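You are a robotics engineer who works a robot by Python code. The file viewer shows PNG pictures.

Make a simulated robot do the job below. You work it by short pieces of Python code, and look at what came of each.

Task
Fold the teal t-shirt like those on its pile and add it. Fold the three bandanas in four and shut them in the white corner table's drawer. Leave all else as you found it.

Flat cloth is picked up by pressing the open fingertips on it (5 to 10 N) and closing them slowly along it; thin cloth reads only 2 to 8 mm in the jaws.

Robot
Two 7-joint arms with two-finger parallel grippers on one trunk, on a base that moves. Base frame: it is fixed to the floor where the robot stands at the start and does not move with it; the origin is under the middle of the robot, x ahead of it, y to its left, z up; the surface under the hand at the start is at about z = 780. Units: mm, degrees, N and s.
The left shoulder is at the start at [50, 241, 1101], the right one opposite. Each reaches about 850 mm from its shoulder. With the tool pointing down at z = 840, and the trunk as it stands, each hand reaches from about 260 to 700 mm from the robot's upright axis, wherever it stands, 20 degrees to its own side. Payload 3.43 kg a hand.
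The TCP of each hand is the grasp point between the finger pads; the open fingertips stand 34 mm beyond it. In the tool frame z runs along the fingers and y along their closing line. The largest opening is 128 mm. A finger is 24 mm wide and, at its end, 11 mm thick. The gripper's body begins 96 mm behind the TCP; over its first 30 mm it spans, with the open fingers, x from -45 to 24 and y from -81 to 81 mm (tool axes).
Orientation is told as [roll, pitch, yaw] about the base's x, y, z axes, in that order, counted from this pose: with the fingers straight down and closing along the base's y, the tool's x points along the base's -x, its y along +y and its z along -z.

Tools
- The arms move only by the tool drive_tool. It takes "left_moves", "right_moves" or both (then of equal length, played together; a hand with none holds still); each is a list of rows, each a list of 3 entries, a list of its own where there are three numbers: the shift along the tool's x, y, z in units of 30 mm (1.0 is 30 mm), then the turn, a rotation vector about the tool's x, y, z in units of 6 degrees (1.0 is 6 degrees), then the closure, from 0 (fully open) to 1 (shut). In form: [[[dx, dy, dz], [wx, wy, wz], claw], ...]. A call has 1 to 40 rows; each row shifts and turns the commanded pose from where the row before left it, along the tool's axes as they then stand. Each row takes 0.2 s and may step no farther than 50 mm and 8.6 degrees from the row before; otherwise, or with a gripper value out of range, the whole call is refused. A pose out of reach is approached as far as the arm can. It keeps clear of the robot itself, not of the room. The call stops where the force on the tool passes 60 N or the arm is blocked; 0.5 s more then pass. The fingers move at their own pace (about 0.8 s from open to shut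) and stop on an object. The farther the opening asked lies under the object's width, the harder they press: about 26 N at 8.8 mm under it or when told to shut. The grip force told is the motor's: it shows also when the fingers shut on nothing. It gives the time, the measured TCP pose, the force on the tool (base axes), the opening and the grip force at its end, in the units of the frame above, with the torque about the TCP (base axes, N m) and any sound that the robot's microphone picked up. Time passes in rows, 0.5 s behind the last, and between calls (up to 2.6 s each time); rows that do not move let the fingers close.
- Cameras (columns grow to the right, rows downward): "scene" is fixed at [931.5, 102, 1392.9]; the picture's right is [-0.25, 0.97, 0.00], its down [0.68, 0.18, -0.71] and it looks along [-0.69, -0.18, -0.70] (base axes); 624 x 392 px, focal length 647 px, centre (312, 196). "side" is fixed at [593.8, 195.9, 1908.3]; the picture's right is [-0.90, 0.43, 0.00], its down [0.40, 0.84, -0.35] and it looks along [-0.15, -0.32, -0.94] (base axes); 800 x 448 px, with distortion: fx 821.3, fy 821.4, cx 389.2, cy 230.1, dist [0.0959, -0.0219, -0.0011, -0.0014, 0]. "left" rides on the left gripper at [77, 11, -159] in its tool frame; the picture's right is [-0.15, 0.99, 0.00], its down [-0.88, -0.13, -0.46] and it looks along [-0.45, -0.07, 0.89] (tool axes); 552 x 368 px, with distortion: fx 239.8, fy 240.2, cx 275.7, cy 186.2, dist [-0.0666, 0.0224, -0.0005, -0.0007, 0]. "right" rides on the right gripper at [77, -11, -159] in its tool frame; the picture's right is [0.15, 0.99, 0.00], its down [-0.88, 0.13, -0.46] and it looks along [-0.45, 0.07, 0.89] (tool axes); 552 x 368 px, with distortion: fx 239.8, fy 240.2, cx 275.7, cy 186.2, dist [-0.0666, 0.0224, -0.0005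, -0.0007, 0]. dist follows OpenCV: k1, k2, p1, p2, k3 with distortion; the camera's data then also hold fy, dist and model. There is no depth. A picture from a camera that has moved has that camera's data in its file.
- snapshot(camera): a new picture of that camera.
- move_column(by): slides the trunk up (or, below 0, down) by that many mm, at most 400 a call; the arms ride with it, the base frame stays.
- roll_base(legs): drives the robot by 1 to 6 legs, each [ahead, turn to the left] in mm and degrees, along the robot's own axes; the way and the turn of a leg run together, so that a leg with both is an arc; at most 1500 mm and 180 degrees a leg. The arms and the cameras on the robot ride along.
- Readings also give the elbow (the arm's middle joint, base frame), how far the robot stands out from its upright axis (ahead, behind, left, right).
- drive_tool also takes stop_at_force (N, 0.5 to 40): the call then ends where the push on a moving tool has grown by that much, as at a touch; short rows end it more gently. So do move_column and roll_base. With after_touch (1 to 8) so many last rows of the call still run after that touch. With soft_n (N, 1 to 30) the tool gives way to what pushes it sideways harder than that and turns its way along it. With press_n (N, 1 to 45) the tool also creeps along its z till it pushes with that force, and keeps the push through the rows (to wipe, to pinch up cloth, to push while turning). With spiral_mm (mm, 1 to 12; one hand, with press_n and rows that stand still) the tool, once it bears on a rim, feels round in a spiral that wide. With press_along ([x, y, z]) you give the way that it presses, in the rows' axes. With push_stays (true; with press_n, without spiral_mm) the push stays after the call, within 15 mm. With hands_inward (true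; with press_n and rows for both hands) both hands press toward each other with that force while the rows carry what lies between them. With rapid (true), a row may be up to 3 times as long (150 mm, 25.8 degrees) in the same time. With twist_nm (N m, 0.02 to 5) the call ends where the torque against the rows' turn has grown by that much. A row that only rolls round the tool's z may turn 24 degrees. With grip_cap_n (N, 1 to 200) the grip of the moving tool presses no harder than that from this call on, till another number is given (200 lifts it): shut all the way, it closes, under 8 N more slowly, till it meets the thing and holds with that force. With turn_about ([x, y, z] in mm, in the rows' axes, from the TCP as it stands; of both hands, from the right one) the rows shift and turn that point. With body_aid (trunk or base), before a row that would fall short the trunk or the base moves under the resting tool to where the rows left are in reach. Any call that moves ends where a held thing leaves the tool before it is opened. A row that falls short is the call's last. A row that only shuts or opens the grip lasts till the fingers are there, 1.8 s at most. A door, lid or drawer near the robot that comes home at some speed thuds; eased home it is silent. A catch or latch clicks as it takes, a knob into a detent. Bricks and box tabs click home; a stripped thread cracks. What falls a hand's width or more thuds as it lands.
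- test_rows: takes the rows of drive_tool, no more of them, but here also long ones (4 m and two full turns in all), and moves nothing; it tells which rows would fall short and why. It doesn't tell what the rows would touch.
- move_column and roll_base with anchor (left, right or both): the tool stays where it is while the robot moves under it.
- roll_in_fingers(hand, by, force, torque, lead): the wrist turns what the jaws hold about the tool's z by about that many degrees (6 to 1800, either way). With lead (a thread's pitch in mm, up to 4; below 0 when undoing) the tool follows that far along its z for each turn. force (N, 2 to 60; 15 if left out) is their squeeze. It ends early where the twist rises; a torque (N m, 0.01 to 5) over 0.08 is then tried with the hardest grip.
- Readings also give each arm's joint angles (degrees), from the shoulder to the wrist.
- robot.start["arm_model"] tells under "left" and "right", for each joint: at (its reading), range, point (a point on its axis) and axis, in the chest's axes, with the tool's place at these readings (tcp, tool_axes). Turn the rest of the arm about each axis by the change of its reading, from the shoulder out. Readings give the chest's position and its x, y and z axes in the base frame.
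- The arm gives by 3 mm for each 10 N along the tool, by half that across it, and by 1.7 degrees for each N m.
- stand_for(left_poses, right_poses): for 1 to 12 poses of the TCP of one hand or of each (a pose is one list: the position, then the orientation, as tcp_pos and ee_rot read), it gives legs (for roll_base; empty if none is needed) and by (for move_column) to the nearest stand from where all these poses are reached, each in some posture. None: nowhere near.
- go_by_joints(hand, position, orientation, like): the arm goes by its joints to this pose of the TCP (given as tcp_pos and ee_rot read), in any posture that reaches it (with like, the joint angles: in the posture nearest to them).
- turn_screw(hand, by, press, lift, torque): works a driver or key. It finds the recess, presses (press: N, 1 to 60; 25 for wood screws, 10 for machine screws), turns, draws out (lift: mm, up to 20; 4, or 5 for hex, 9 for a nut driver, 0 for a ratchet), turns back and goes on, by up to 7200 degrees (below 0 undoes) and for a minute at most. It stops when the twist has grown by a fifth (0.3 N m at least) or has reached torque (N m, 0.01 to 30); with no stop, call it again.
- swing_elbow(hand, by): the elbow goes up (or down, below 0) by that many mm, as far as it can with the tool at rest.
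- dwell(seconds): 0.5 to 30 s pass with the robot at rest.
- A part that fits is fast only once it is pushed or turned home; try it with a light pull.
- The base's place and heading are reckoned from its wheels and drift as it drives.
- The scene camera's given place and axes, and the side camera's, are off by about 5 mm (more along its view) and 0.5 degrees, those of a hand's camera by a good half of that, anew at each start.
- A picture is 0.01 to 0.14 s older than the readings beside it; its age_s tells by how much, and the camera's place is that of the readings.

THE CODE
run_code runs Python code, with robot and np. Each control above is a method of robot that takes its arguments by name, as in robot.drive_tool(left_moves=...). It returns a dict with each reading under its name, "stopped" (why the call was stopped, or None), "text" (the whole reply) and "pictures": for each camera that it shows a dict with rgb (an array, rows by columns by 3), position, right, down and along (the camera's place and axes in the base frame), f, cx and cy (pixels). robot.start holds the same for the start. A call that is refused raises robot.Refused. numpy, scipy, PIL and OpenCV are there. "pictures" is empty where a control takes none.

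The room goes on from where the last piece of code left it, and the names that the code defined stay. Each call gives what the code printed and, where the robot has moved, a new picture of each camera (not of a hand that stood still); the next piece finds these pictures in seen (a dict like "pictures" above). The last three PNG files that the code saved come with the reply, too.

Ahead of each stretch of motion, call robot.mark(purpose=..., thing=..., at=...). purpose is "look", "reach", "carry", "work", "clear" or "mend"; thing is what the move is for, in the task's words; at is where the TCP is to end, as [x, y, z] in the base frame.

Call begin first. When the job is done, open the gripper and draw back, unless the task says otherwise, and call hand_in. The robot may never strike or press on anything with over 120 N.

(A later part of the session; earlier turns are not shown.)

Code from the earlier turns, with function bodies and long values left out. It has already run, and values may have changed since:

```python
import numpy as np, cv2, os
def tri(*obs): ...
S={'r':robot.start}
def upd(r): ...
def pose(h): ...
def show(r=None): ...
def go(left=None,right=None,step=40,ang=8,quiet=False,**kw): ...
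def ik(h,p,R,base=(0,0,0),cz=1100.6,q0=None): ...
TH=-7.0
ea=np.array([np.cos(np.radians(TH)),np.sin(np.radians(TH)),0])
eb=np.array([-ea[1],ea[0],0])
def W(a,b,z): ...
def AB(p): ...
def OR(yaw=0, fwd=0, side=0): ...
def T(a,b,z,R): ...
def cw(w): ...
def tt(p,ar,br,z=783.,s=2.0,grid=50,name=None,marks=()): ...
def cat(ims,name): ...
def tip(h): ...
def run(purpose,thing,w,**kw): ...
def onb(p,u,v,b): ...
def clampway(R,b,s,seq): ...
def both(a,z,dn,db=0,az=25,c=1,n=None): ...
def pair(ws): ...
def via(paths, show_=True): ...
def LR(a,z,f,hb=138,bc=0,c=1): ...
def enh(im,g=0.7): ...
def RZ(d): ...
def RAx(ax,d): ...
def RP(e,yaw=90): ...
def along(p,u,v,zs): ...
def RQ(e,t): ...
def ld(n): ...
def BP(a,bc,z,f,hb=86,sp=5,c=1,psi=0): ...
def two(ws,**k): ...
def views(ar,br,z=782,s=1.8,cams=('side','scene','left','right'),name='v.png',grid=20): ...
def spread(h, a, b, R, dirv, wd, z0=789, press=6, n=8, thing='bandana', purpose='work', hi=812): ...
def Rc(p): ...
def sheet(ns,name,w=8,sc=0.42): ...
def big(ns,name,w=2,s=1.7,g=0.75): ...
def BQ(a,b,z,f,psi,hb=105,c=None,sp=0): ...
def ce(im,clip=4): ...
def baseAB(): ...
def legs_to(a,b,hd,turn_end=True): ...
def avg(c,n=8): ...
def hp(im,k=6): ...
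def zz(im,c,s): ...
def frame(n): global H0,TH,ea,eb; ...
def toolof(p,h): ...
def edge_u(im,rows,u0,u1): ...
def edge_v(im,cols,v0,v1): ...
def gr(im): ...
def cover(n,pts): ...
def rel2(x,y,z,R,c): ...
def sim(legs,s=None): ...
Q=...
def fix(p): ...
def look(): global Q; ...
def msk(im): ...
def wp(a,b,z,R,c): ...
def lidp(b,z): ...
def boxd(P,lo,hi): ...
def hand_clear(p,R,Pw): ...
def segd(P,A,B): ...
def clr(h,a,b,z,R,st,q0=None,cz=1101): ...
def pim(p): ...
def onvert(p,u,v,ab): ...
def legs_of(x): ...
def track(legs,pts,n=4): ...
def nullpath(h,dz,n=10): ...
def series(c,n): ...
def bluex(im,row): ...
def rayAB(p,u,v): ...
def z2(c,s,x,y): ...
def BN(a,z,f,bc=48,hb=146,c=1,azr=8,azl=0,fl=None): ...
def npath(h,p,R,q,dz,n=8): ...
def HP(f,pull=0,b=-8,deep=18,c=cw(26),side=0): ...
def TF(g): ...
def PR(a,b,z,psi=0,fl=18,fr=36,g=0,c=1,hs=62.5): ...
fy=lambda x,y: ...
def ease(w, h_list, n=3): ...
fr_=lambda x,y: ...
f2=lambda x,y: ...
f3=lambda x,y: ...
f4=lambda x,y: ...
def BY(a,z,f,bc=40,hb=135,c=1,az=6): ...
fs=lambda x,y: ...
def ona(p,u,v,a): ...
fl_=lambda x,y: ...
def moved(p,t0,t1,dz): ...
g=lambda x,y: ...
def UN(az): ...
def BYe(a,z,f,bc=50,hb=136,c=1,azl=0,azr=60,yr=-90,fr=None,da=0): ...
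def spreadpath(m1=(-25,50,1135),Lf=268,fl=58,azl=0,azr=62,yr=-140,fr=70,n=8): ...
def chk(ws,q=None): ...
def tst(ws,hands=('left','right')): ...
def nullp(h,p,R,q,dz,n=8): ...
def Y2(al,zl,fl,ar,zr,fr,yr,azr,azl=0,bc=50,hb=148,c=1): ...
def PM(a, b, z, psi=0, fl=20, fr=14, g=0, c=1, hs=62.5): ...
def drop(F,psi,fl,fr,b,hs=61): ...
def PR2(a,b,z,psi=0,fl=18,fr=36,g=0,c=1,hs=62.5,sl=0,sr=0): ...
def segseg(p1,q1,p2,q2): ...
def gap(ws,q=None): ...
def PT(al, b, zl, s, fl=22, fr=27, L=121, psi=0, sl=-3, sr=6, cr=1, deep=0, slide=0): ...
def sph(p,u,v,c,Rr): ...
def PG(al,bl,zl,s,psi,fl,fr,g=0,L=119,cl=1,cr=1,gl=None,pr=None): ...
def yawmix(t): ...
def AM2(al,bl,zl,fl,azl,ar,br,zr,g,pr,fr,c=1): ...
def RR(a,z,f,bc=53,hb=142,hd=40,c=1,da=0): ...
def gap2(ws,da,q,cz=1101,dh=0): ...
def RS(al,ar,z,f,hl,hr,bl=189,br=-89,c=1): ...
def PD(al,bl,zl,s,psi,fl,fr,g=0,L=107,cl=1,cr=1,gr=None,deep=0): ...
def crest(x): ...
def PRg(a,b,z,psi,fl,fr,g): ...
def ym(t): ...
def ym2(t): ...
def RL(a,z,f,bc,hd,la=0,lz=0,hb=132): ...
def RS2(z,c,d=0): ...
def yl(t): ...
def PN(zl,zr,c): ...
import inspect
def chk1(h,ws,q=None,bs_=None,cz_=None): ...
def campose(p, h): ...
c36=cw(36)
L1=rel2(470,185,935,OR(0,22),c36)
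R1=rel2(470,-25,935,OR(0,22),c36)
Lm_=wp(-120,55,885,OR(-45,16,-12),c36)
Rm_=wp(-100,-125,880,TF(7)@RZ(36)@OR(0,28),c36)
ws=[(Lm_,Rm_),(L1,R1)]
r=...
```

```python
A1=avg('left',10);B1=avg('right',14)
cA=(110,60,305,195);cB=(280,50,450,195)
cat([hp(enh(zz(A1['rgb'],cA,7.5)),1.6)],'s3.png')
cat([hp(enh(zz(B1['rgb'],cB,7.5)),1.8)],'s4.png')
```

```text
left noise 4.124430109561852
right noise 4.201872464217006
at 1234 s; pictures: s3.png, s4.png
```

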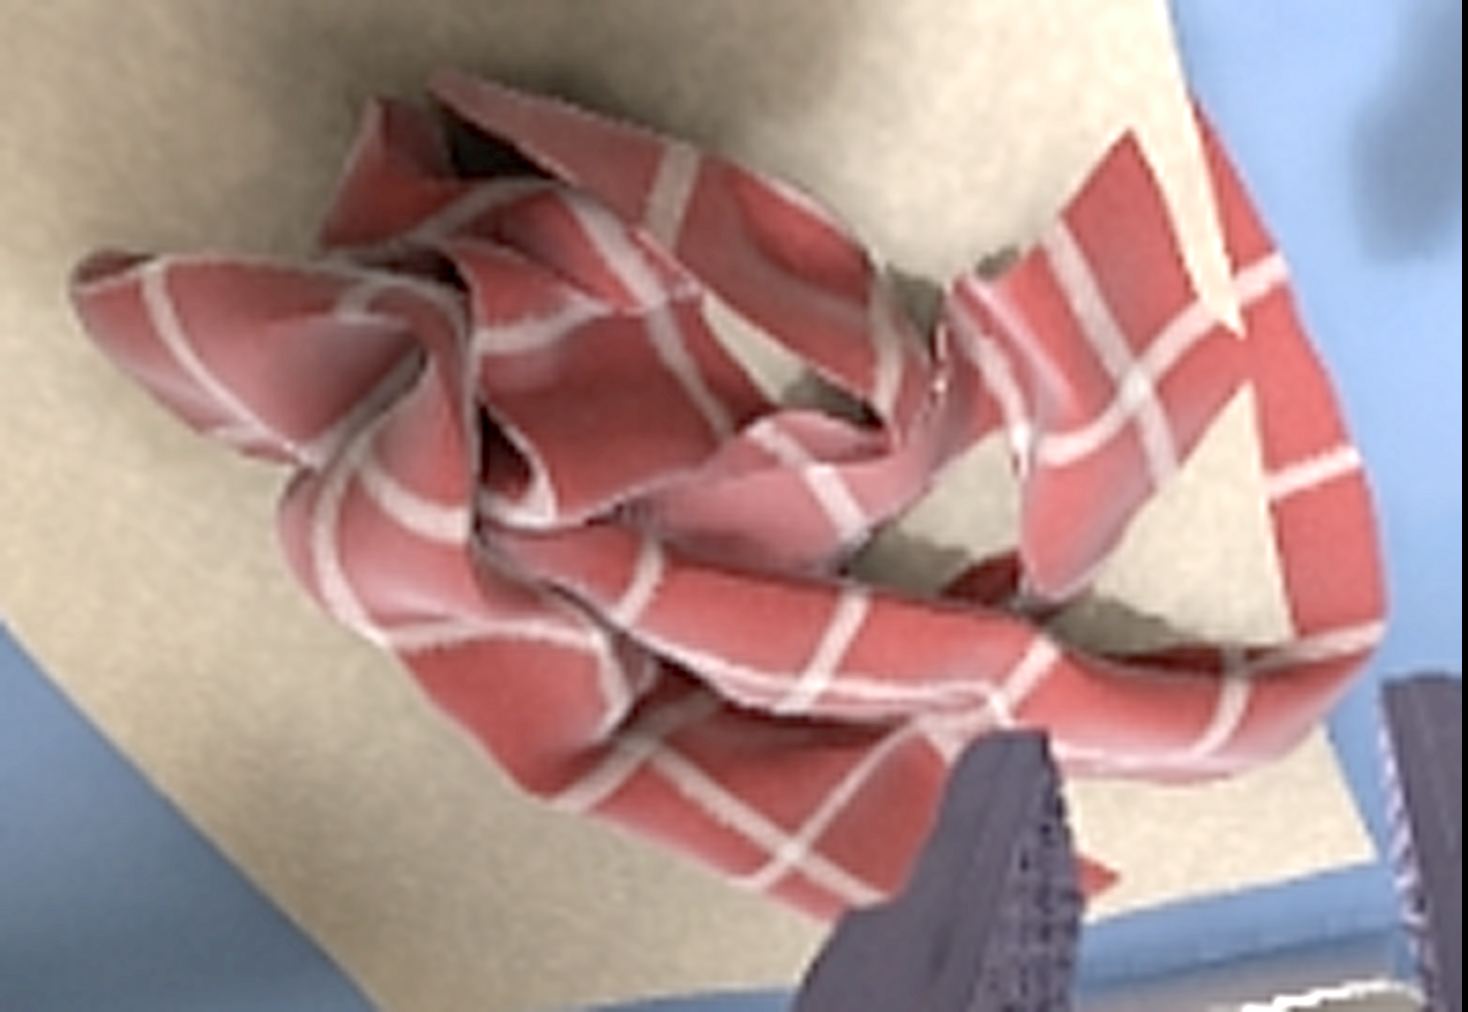

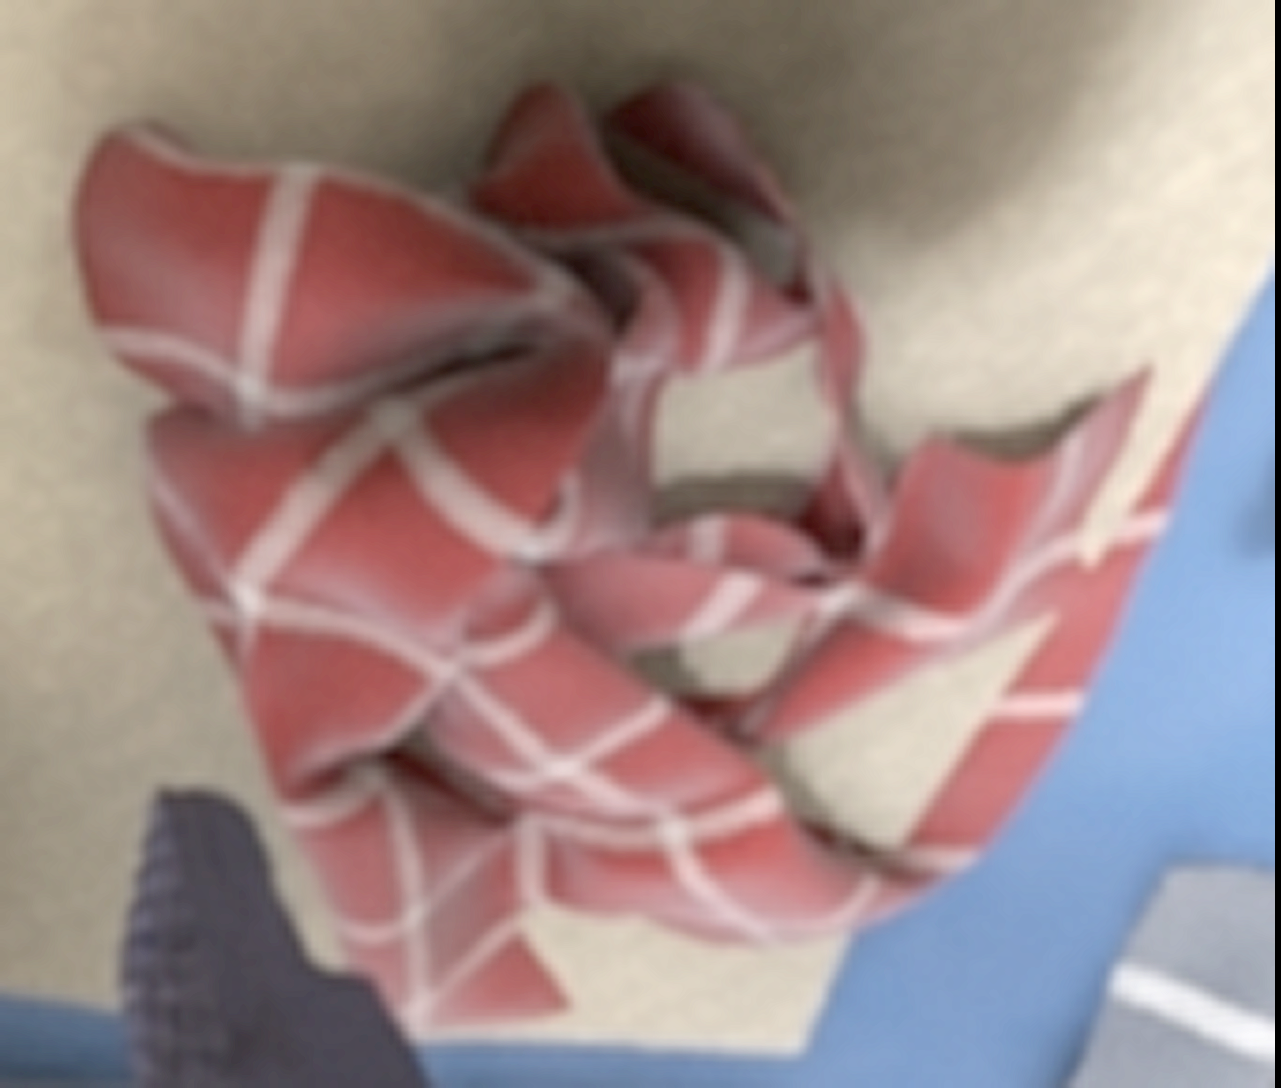

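```python
pts={'P':((1130,128),(1152,365)),'s_in':((1052,228),(1075,440)),'kink':((955,282),(925,437)),'cross':((1135,387),(990,603)),'s1':((1282,262),(1167,520)),'s2':((1358,458),(1083,703)),'s3':((1383,632),(975,858)),'C1':((1120,877),(570,1005)),'x2':((793,853),(415,915)),'x3':((993,705),(668,828))}
for k,(a_,b_) in pts.items():
    X,e=tri((A1,*z2(cA,7.5,*a_)),(B1,*z2(cB,7.5,*b_)));print(k,AB(X).round(),np.round(e,1))
for nm,uv in dict(x1=(420,1015),s7=(512,935),s6=(540,905),C1=(570,1005),hemend=(400,1025)).items(): print(nm,along(B1,*z2(cB,7.5,*uv),[784,792,802]))
print('cream corner',AB(tri((A1,*z2(cA,7.5,1378,860)),(B1,*z2(cB,7.5,803,1055)))[0]).round())
c3=(130,150,330,270);c4=(200,150,420,260)
cat([hp(enh(zz(A1['rgb'],c3,4.4)),1.5),hp(enh(zz(B1['rgb'],c4,4.4)),1.5)],'s1.png')
def gap3(ws,fw,dh=0,q=None,cz=1101):
    s=sim([[fw,dh]]);B=W(s[0],s[1],0);bs=(B[0],B[1],s[2]+TH);q=dict(q or {h:S['r'][h+'_joint angles'] for h in('left','right')})
    wp_=lambda v:AB(RZ(bs[2])@v+np.array([bs[0],bs[1],cz])).round()
    for x in ws:
        P={};E={}
        for h,y in zip(('left','right'),x): q[h],E[h],P[h]=ik(h,y[0],y[1],bs,cz,q[h])
        print(fw,dh,'gap %.0f'%segseg(P['left'][3],P['left'][5],P['right'][3],P['right'][5]),'e %.0f %.0f'%(E['left'],E['right']),q['left'].round(),q['right'].round(),wp_(P['left'][3]),wp_(P['left'][5]),wp_(P['right'][5]))
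for fw in(0,70,110):
    for fl,hr,fr in[(20,72,18),(32,78,22)]:
        gap3([(wp(-620,520,870,RZ(35)@OR(0,24),c36),wp(-560,400,880,RZ(80)@OR(0,20),c36)),(wp(-567,578,783,RZ(-12)@OR(0,fl),c36),wp(-645,434,783,RZ(hr)@OR(0,fr),c36))],fw)
```

```text
P [-651.  410.  787.] [2.3 2.3]
s_in [-635.  417.  801.] [1.8 1.8]
kink [-615.  425.  792.] [2.9 2.9]
cross [-639.  454.  796.] [0.7 0.7]
s1 [-670.  440.  787.] [2.2 2.2]
s2 [-676.  483.  788.] [2.2 2.2]
s3 [-673.  526.  788.] [1.7 1.7]
C1 [-598.  585.  786.] [1.1 1.1]
x2 [-543.  528.  816.] [1.1 1.1]
x3 [-593.  510.  805.] [1.6 1.6]
x1 [[-563.0, 593.0, 784.0], [-560.0, 584.0, 792.0], [-556.0, 573.0, 802.0]]
s7 [[-578.0, 563.0, 784.0], [-575.0, 555.0, 792.0], [-570.0, 545.0, 802.0]]
s6 [[-582.0, 552.0, 784.0], [-578.0, 545.0, 792.0], [-574.0, 535.0, 802.0]]
C1 [[-599.0, 586.0, 784.0], [-595.0, 577.0, 792.0], [-590.0, 566.0, 802.0]]
hemend [[-559.0, 597.0, 784.0], [-556.0, 588.0, 792.0], [-552.0, 577.0, 802.0]]
cream corner [-660.  593.  790.]
0 0 gap 200 e 0 0 [ 94.  46. -93.  94.  94. -66.  -2.] [ 108.   -4. -102.   91.  -92.   80.  -81.] [-938.  262. 1118.] [-710.  457. 1117.] [-576.  309. 1134.]
0 0 gap 92 e 0 8 [ 83.  12. -86.  33. 104. -81. -78.] [  80.  -21.  -90.   60. -118.   88.  -86.] [-772.  321. 1064.] [-657.  597. 1037.] [-661.  352. 1040.]
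0 0 gap 200 e 0 0 [ 94.  46. -93.  94.  94. -66.  -2.] [ 108.   -4. -102.   91.  -92.   80.  -81.] [-938.  262. 1118.] [-710.  457. 1117.] [-576.  309. 1134.]
0 0 gap 105 e 0 0 [ 79.  14. -79.  26. 110. -82. -88.] [  80.  -21.  -91.   63. -122.   88.  -89.] [-778.  318. 1047.] [-707.  608. 1012.] [-666.  335. 1033.]
70 0 gap 200 e 0 0 [ 98.  54. -97. 111.  91. -64.   8.] [ 111.   -5. -100.  102.  -91.   82.  -68.] [-966.  301. 1126.] [-710.  457. 1117.] [-576.  309. 1134.]
70 0 gap 152 e 0 1 [ 84.  29. -91.  69. 104. -74. -60.] [  78.  -21.  -90.   72. -120.   95.  -75.] [-854.  372. 1069.] [-657.  597. 1037.] [-669.  354. 1040.]
70 0 gap 200 e 0 0 [ 98.  54. -97. 111.  91. -64.   8.] [ 111.   -5. -100.  102.  -91.   82.  -68.] [-966.  301. 1126.] [-710.  457. 1117.] [-576.  309. 1134.]
70 0 gap 186 e 0 0 [ 77.  33. -84.  66. 111. -72. -70.] [  86.  -21. -100.   77. -113.   87.  -73.] [-874.  360. 1043.] [-707.  608. 1012.] [-666.  335. 1033.]
110 0 gap 200 e 0 0 [100.  58. -99. 121.  89. -64.  14.] [112.  -7. -99. 108. -90.  82. -61.] [-979.  323. 1129.] [-710.  457. 1117.] [-576.  309. 1134.]
110 0 gap 176 e 0 3 [ 85.  35. -94.  82. 103. -70. -53.] [  76.  -21.  -90.   80. -121.   99.  -69.] [-881.  400. 1075.] [-657.  597. 1037.] [-667.  355. 1040.]
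110 0 gap 200 e 0 0 [100.  58. -99. 121.  89. -64.  14.] [112.  -7. -99. 108. -90.  82. -61.] [-979.  323. 1129.] [-710.  457. 1117.] [-576.  309. 1134.]
110 0 gap 210 e 0 0 [ 77.  40. -87.  79. 110. -68. -64.] [  75.  -21.  -92.   83. -125.   99.  -72.] [-903.  383. 1048.] [-707.  608. 1012.] [-666.  335. 1033.]
at 1234 s; pictures: s1.png
```

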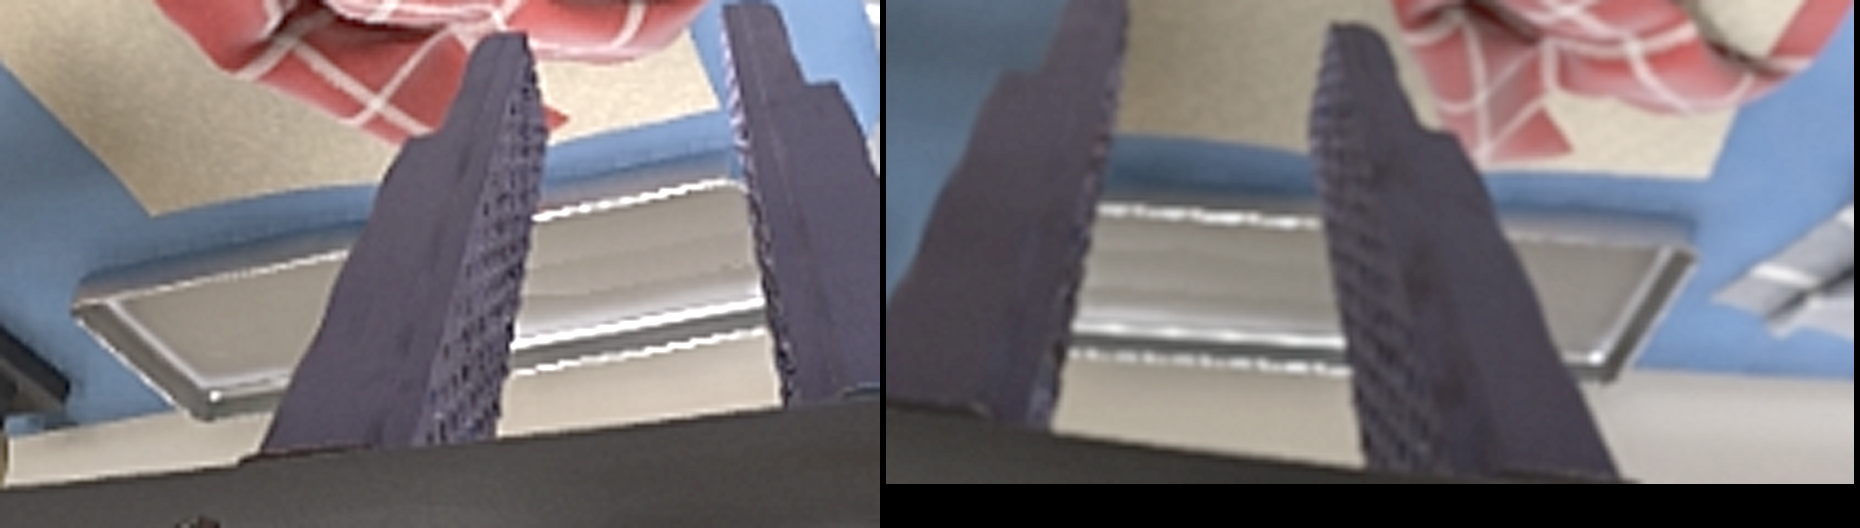

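```python
X,e=tri((A1,*z2(c3,4.4,738,183)),(B1,*z2(c4,4.4,799,243)));print('tray rim corner',AB(X).round(),e)
robot.mark(purpose='reach',thing='red bandana',at=[float(v) for v in W(-650,503,966)])
r=upd(robot.roll_base(legs=[[90,0]]));show(r);print(baseAB(),tip('left'),tip('right'))
A2=avg('left',8);B2=avg('right',10)
cat([enh(tt(p,(-700,-500),(370,660),790,3,grid=20)) for p in(A2,B2)],'s2.png')
cat([hp(enh(zz(A2['rgb'],(130,10,330,190),4.5)),1.5),hp(enh(zz(B2['rgb'],(270,0,470,180),4.5)),1.5)],'s3.png')
```

```text
tray rim corner [-660.  628.  800.] [np.float64(2.2163801887777907), np.float64(2.21638018877758)]
t 1235.2 stopped: None base [-115.8, 48.2, 75.3] chest [-115.5, 49.8, 1101.0]
  left [-178.5, 539.1, 965.9] [0.0, -21.6, 75.2] F [1.2, 0.9, -0.2] w 36.5 gf 0.1 q [111.3, 49.0, -97.5, 120.8, 85.8, -83.4, 71.9] el [-498.0, 413.0, 1178.0]
  right [25.2, 486.2, 966.6] [0.3, -21.9, 75.3] F [1.5, -1.6, -0.9] w 35.8 gf 0.0 q [114.1, 18.8, -99.8, 107.3, -90.8, 80.4, -91.5] el [279.0, 282.0, 1219.9]
  > stops so far: 1
(np.float64(-509.69314710827325), np.float64(29.161911503571122), 84.6) [-649.7  514.3  934.3] [-440.4  495.2  935.1]
left noise 6.288445834609726
right noise 3.360091143439725
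at 1235 s; pictures: scene, right, left, side, s2.png, s3.png
```

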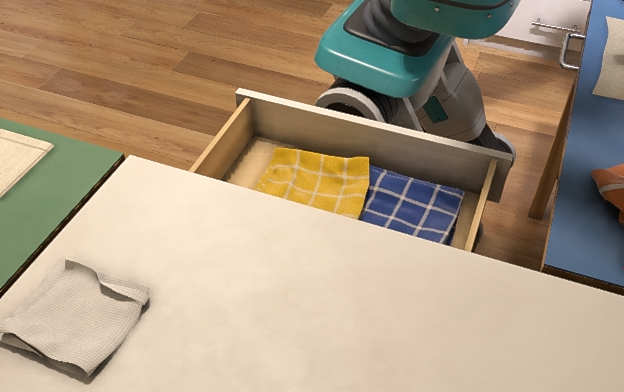

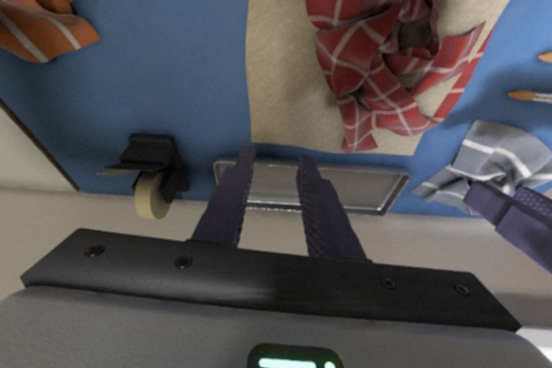

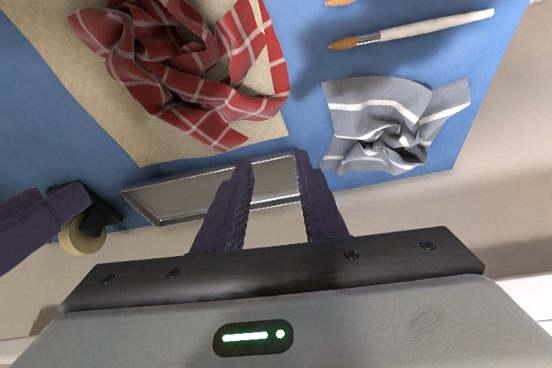

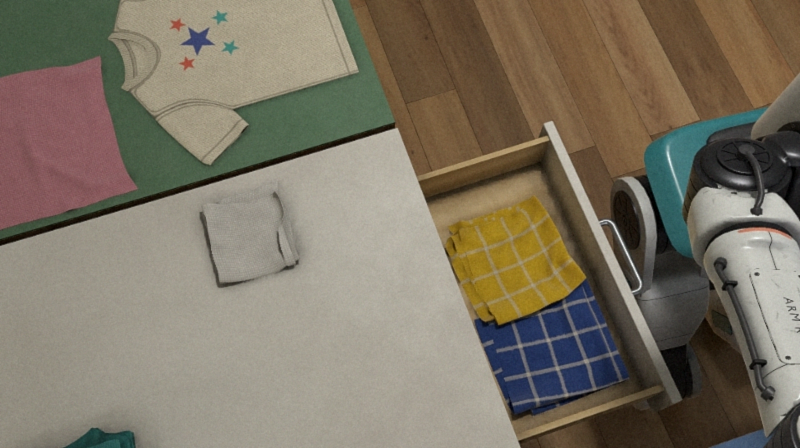

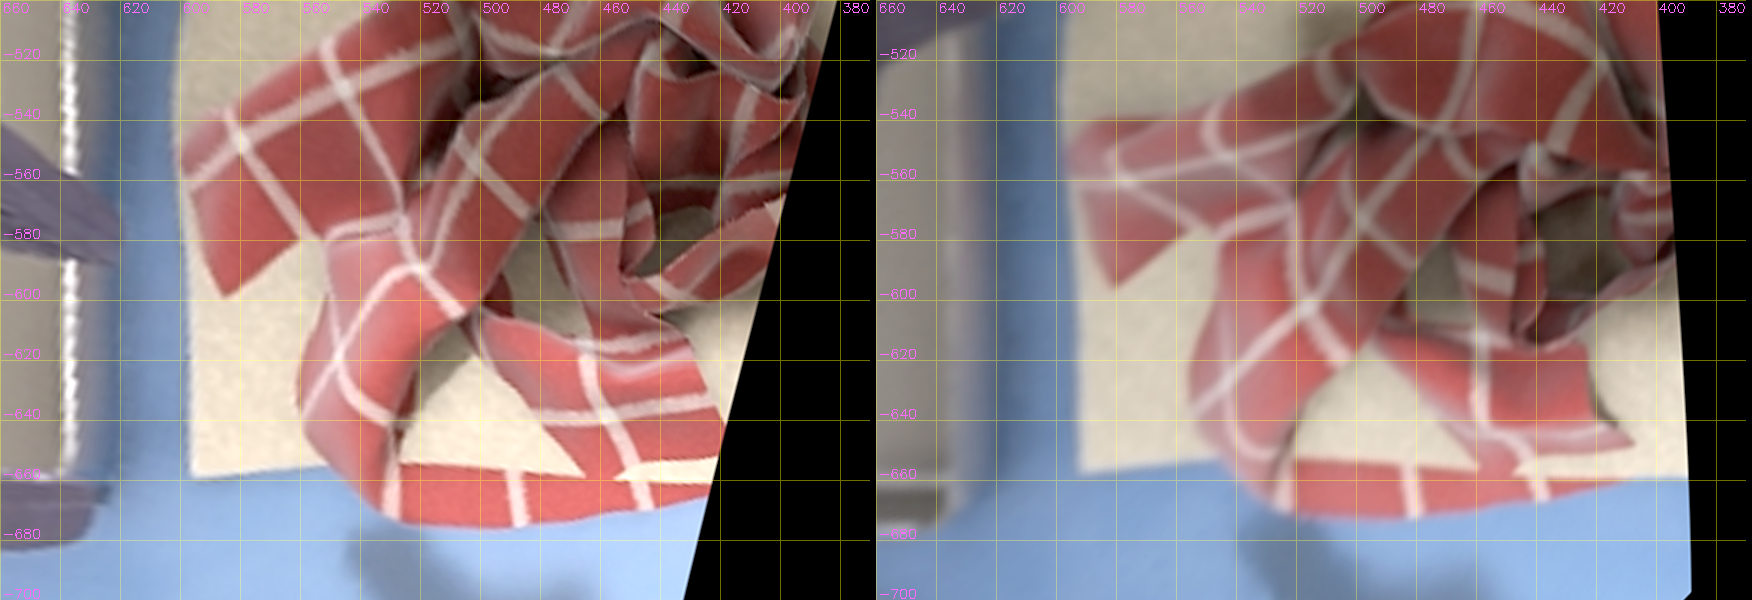

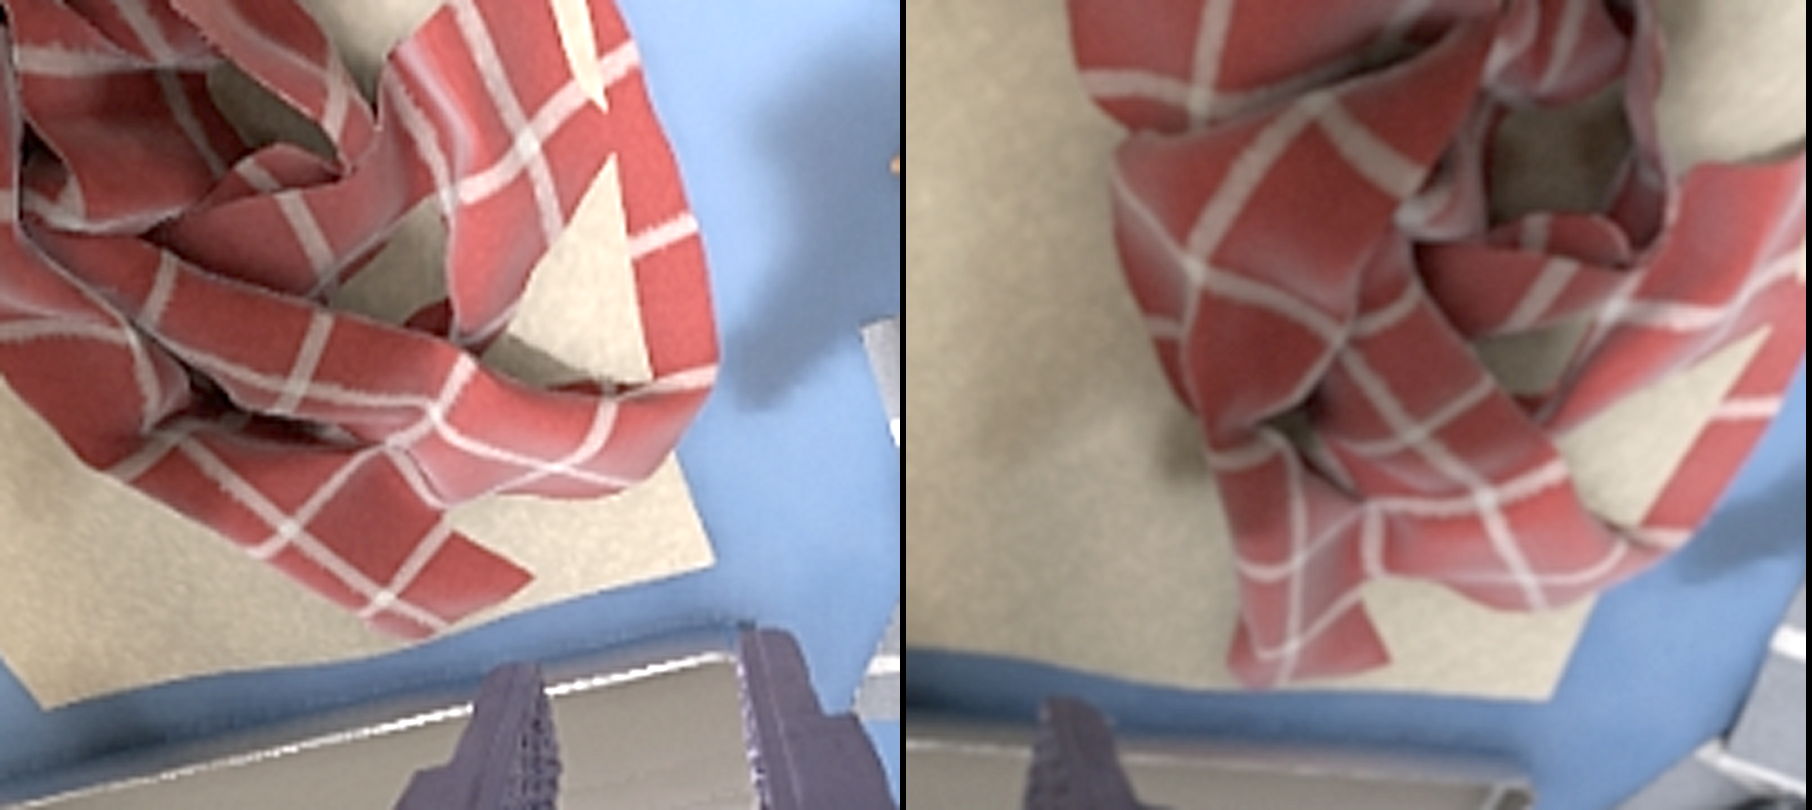

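```python
cL=(190,95,260,160);cR=(330,105,395,165)
cat([hp(enh(zz(A2['rgb'],cL,12)),1.4),hp(enh(zz(B2['rgb'],cR,12)),1.4)],'s4.png')
ca=(130,10,330,190);cb=(270,0,470,180)
pts={'tip':((533,575),(484,660)),'x1':((382,600),(391,643)),'hB':((440,628),(377,682)),'hA':((447,522),(459,597)),'x2':((289,527),(393,560)),'x3':((436,410),(581,497)),'x4':((388,447),(466,510)),'x5':((555,468),(614,578)),'cream':((714,560),(648,700)),'s2':((693,221),(872,405)),'s3':((715,378),(778,537)),'cr':((530,147),(815,322))}
for k,(a_,b_) in pts.items():
    X,e=tri((A2,*z2(ca,4.5,*a_)),(B2,*z2(cb,4.5,*b_)));print(k,AB(X).round(),np.round(e,1))
```

```text
tip [-598.  586.  786.] [1.8 1.8]
x1 [-555.  565.  808.] [2.4 2.4]
hB [-562.  594.  791.] [1.8 1.8]
hA [-579.  557.  789.] [0.8 0.8]
x2 [-543.  528.  816.] [1.7 1.7]
x3 [-595.  510.  805.] [2.1 2.1]
x4 [-571.  527.  787.] [1.5 1.5]
x5 [-620.  540.  799.] [2.2 2.2]
cream [-659.  592.  791.] [1.3 1.3]
s2 [-675.  485.  787.] [2.9 2.9]
s3 [-672.  529.  787.] [3.3 3.3]
cr [-640.  457.  795.] [0.1 0.1]
at 1235 s; pictures: s4.png
```

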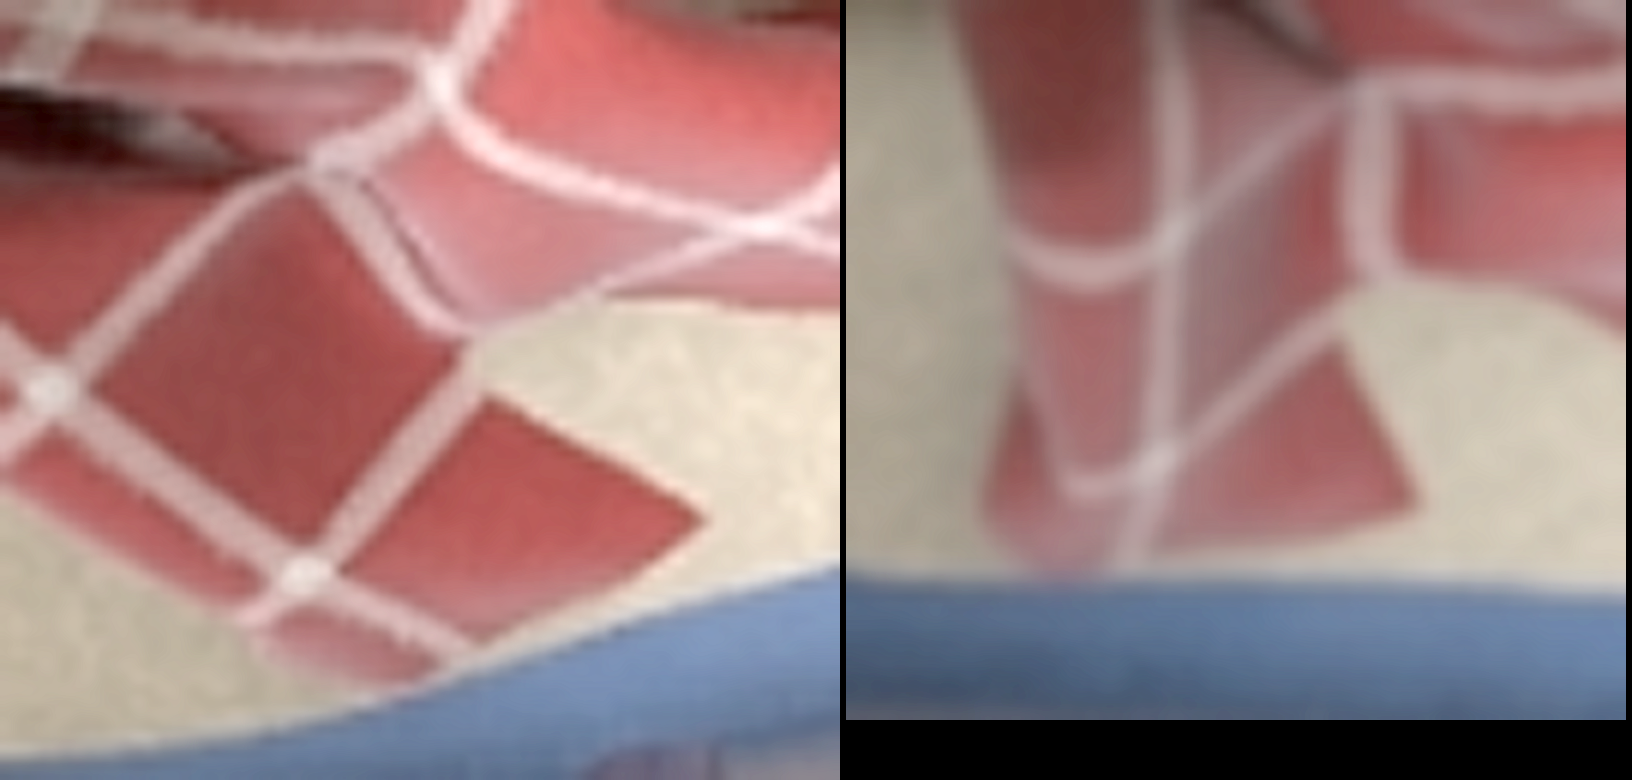

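```python
print('apex',AB(tri((A2,*z2(cL,12,245,620)),(B2,*z2(cR,12,1070-846,490)))[0]).round(),'apex2',AB(tri((A2,*z2(cL,12,0,465)),(B2,*z2(cR,12,1020-846,250)))[0]).round())
RLp=RZ(70)@OR(0,17);RRp=RZ(106)@OR(0,21)
c32=cw(32);c46=cw(46)
ws=[(wp(-655,465,890,RZ(77)@OR(0,19),c32),wp(-490,535,895,RZ(96)@OR(0,21),c46)),(wp(-650,426,826,RLp,c32),wp(-550,558,838,RRp,c46))]
fin=(wp(-646,435,786,RLp,c32),wp(-553,568,795,RRp,c46))
chk(ws+[fin]);gap(ws+[fin]);print(tst(ws+[fin]))
def hpts(x,h):
    p,R=x[0],x[1];P=[[xx,yy,zz_] for xx in(-45,-10,24) for yy in np.linspace(-81,81,9) for zz_ in(-96,-126,-156)]
    cy=11 if h=='left' else -11
    P+=[[xx,cy+yy,-159+zz_] for xx in(57,77,100) for yy in(-22,0,22) for zz_ in(-30,0,10)]
    P+=[[xx,yy,zz_] for xx in(-12,12) for yy in(-40,0,40) for zz_ in(-80,-50,-20,0,30)]
    return p+np.array(P)@R.T
from scipy.spatial.distance import cdist
def hgap(ws): print('hand gap',[round(cdist(hpts(x[0],'left'),hpts(x[1],'right')).min()) for x in ws])
hgap(ws+[fin])
```

```text
apex [-545.  571.  806.] apex2 [-529.  539.  809.]
 l [-655.  465.  890.] e0 [ 108   54 -100  131   83  -80   70] | r [-490.  535.  895.] e0 [ 108   11 -102   95  -94   74 -106] |
 l [-650.  426.  826.] e0 [ 101   56 -106  137   73  -75   70] | r [-550.  558.  838.] e0 [ 100    2 -104   83  -97   67 -117] |
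 l [-646.  435.  786.] e0 [  95   53 -109  134   65  -71   71] | r [-553.  568.  795.] e0 [  96    0 -107   79 -100   64 -117] |
[-655.  465.  890.] forearm gap 204 wrist gap 204
[-650.  426.  826.] forearm gap 191 wrist gap 191
[-646.  435.  786.] forearm gap 186 wrist gap 186
every row is in reach
hand gap [16, 44, 42]
at 1235 s; pictures: scene, side
```

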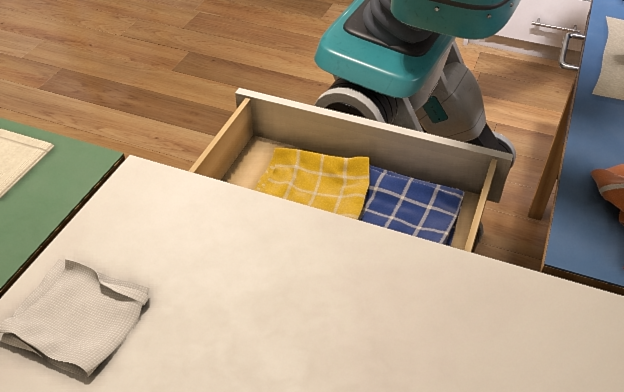

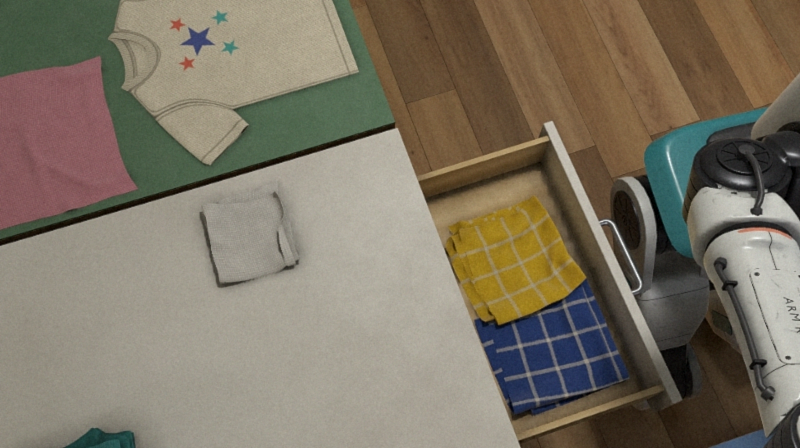

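```python
ws=[(wp(-662,455,892,RZ(78)@OR(0,19),c32),wp(-458,538,912,RZ(92)@OR(0,21),c46)),(wp(-657,424,850,RZ(72)@OR(0,18),c32),wp(-508,562,876,RZ(101)@OR(0,21),c46)),(wp(-650,425,822,RLp,c32),wp(-549,558,836,RRp,c46))]
w=two(ws,step=35);hgap(list(zip(w['left'],w['right'])))
if min(cdist(hpts(x,'left'),hpts(y,'right')).min() for x,y in zip(w['left'],w['right']))>30:
    r=run('reach','red bandana',w)
    A3=avg('left',4);B3=avg('right',4)
    cat([hp(enh(zz(A3['rgb'],(160,40,400,260),3.6)),1.3),hp(enh(zz(B3['rgb'],(160,40,400,260),3.6)),1.3)],'s1.png')
    cat([enh(tt(A3,(-700,-580),(370,500),788,5,grid=20,marks=[(-646,435)])),enh(tt(B3,(-610,-490),(510,640),803,5,grid=20,marks=[(-553,568)]))],'s2.png')
```

```text
hand gap [46, 45, 45, 53, 61, 57, 46]
t 1237.7 stopped: None base [-115.7, 48.6, 75.3] chest [-115.5, 49.9, 1100.1]
  left [-195.1, 454.4, 855.5] [-0.1, -17.3, 60.9] F [-0.2, 1.4, -0.4] w 33.6 gf 0.1 q [100.3, 55.8, -105.7, 137.7, 72.2, -74.4, 70.2] el [-526.0, 403.0, 1129.0]
  right [-67.1, 566.0, 868.0] [0.0, -21.2, 96.7] F [0.7, -0.2, 0.2] w 45.8 gf 0.1 q [99.4, 2.0, -103.7, 83.3, -98.1, 67.6, -116.5] el [200.0, 337.0, 1146.0]
  > left joints allow a turn about the tool's z of: [250.0, -100.0]
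  > right joints allow a turn about the tool's z of: [320.0, -50.0]
  > stops so far: 1
tips [-650.2  425.1  823. ] [-548.7  558.2  836.3]
left noise 4.185146545722034
right noise 2.9542913029704296
at 1238 s; pictures: scene, right, left, side, s1.png, s2.png
```

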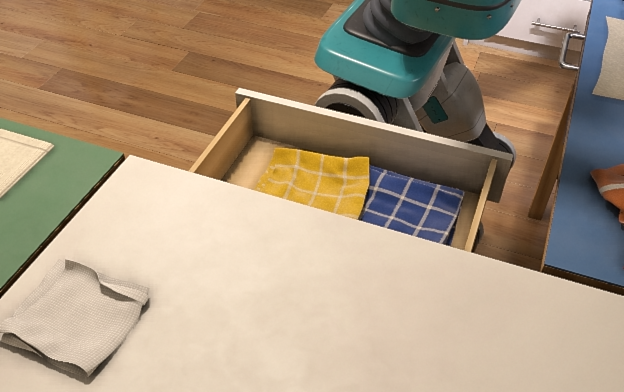

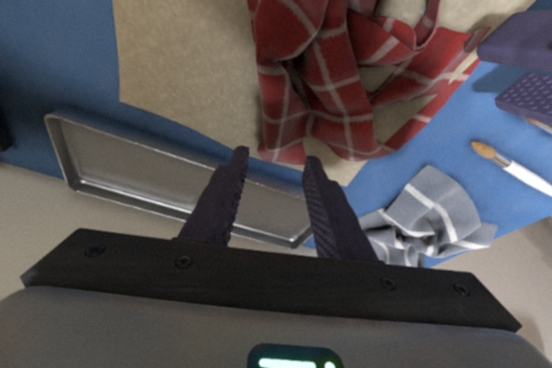

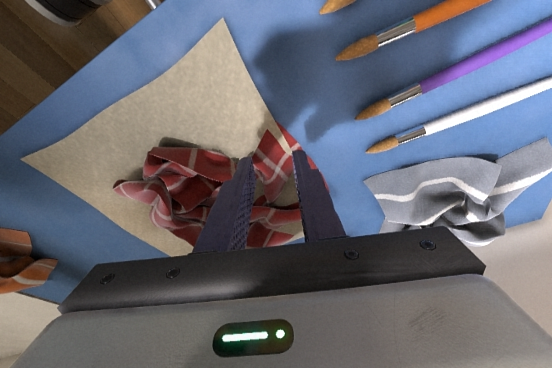

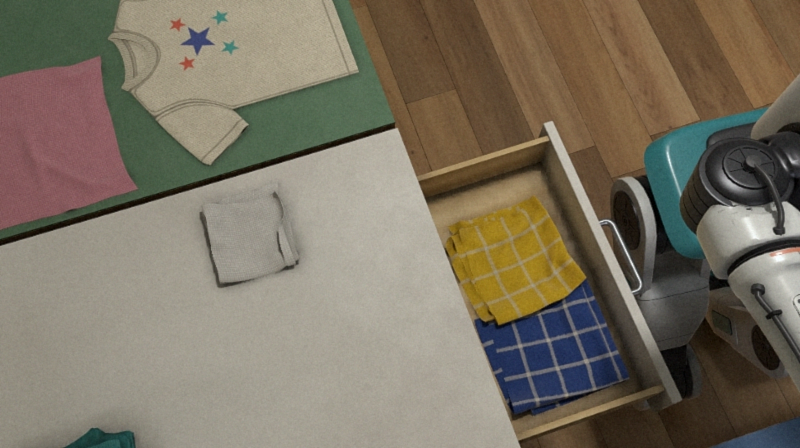

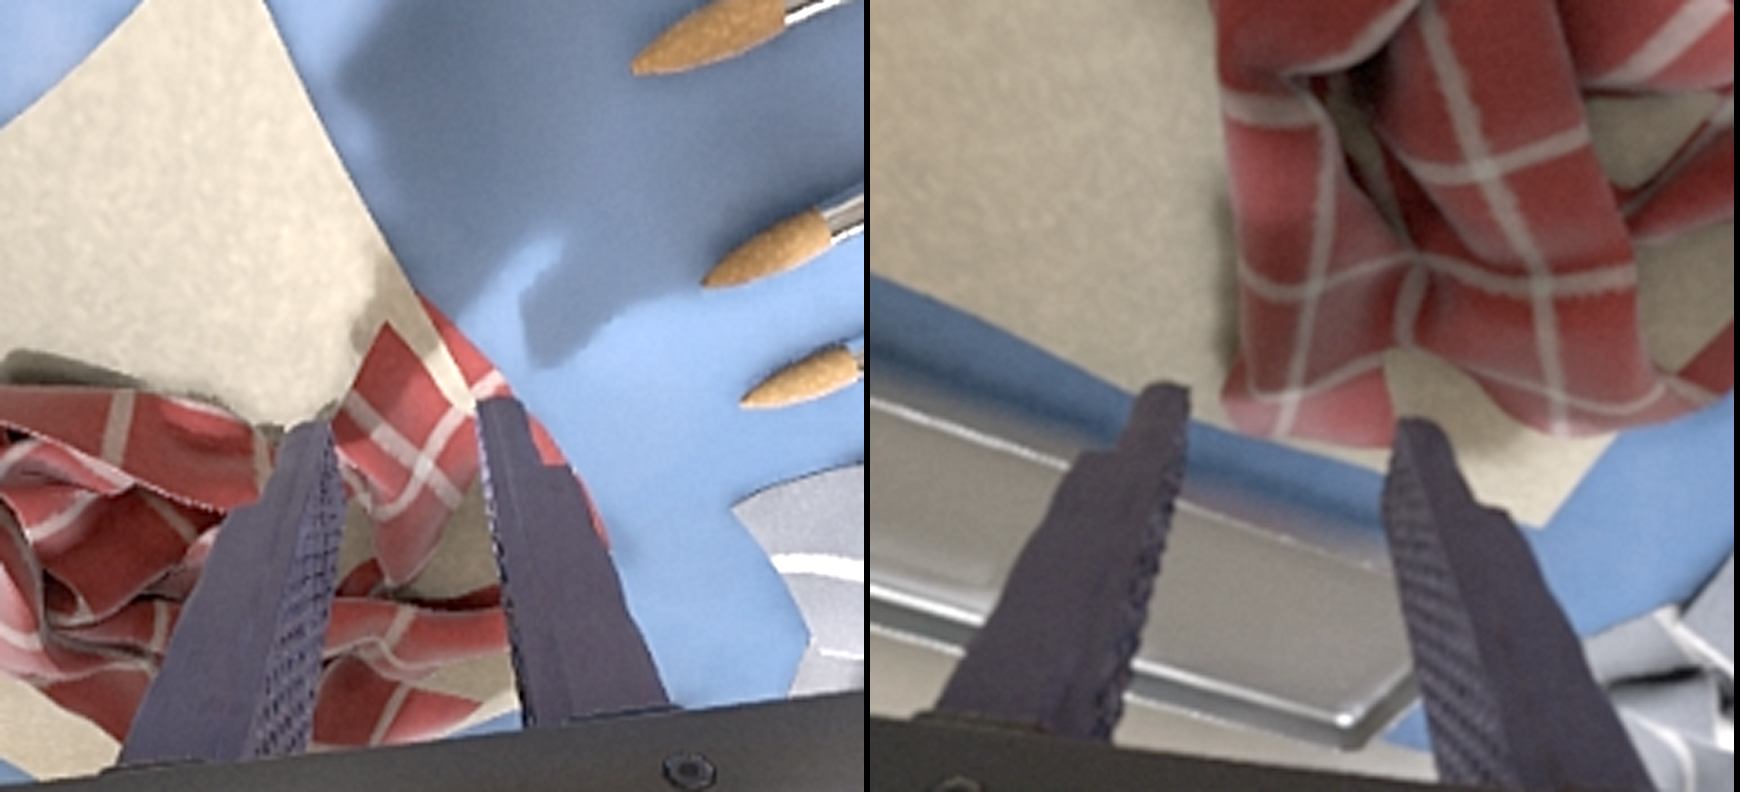

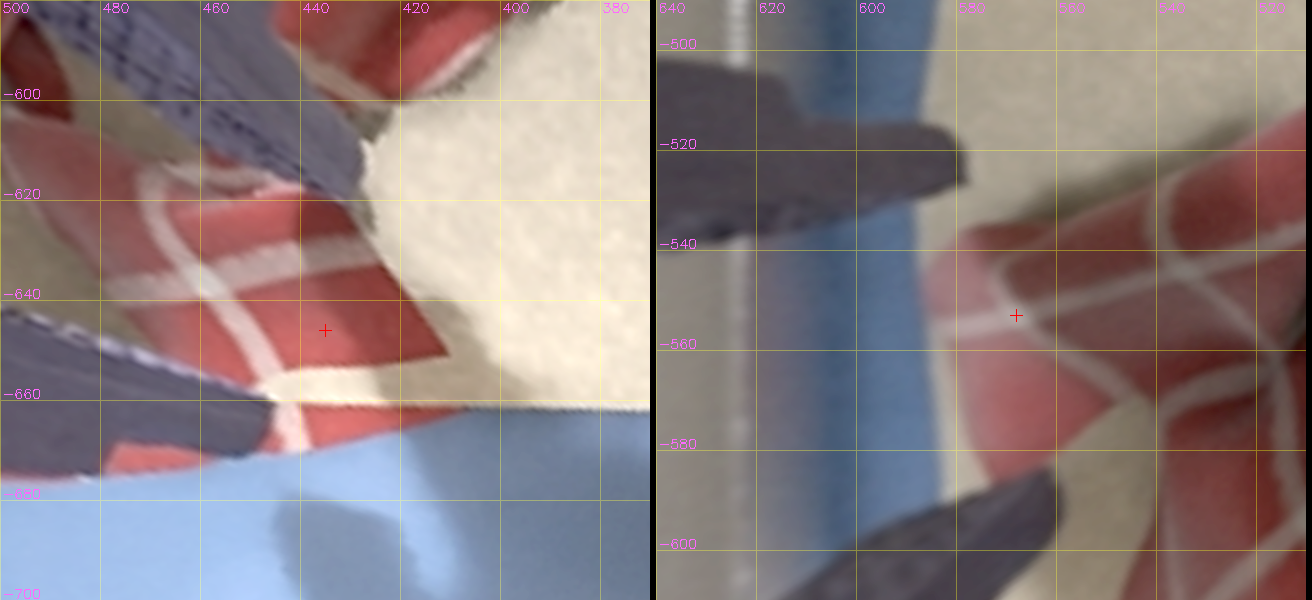

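```python
w={'left':[wp(-648,431,808,RLp,c32),wp(-647,435,797,RLp,c32),(None,None,None,5)],'right':[wp(-551,564,812,RRp,c46),wp(-551,567,795,RRp,c46),(T(-549,567,795,RRp),RRp,1,5)]}
r=run('reach','red bandana',w,step=20)
if r and not r['stopped']:
    u=W(np.cos(np.radians(70)),np.sin(np.radians(70)),0)-W(0,0,0)
    robot.mark(purpose='work',thing='red bandana',at=[float(v) for v in T(-645,440,785,RLp)])
    r=go(left=[(None,None,None,8),(pose('left')[0]+u*5,None,1,9),(None,None,1,3)],press_n=7);print(tip('left'))
    look();cat([hp(enh(zz(Q['left']['rgb'],(160,40,400,260),3.6)),1.3),hp(enh(zz(Q['right']['rgb'],(160,40,400,260),3.6)),1.3)],'s3.png')
```

```text
t 1240.4 stopped: None base [-115.7, 48.6, 75.3] chest [-115.4, 49.9, 1100.1]
  left [-190.4, 464.0, 829.1] [0.3, -16.9, 60.2] F [-1.1, -1.0, -0.6] w 33.6 gf 0.0 q [96.5, 53.9, -107.5, 134.5, 67.7, -72.4, 69.7] el [-517.0, 411.0, 1116.0]
  right [-66.6, 574.5, 826.6] [-0.1, -20.9, 96.7] F [-0.3, -1.7, -0.3] w 9.0 gf 21.3 q [95.1, 0.4, -106.4, 79.7, -101.0, 64.3, -117.1] el [192.0, 341.0, 1122.0]
  > left joints allow a turn about the tool's z of: [250.0, -110.0]
  > right joints allow a turn about the tool's z of: [320.0, -50.0]
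  > stops so far: 1
tips [-647.3  435.1  796.6] [-549.5  566.5  794.8]
t 1251.0 stopped: None base [-115.7, 48.6, 75.3] chest [-115.5, 49.4, 1100.1]
  left [-186.2, 471.9, 817.1] [-0.1, -16.8, 60.7] F [-1.4, 0.6, 7.4] w 1.9 gf 14.9 q [94.3, 52.9, -107.6, 132.0, 66.3, -71.0, 69.2] el [-513.0, 414.0, 1109.0]
  right [-66.4, 574.3, 826.9] [-0.1, -20.9, 96.7] F [-0.2, -1.6, -0.1] w 9.0 gf 22.0 q [95.1, 0.4, -106.4, 79.7, -100.9, 64.3, -117.1] el [192.0, 341.0, 1122.0]
  > left joints allow a turn about the tool's z of: [250.0, -110.0]
  > stops so far: 1
[-644.3  443.5  784.6]
at 1251 s; pictures: scene, right, left, side, s3.png
```

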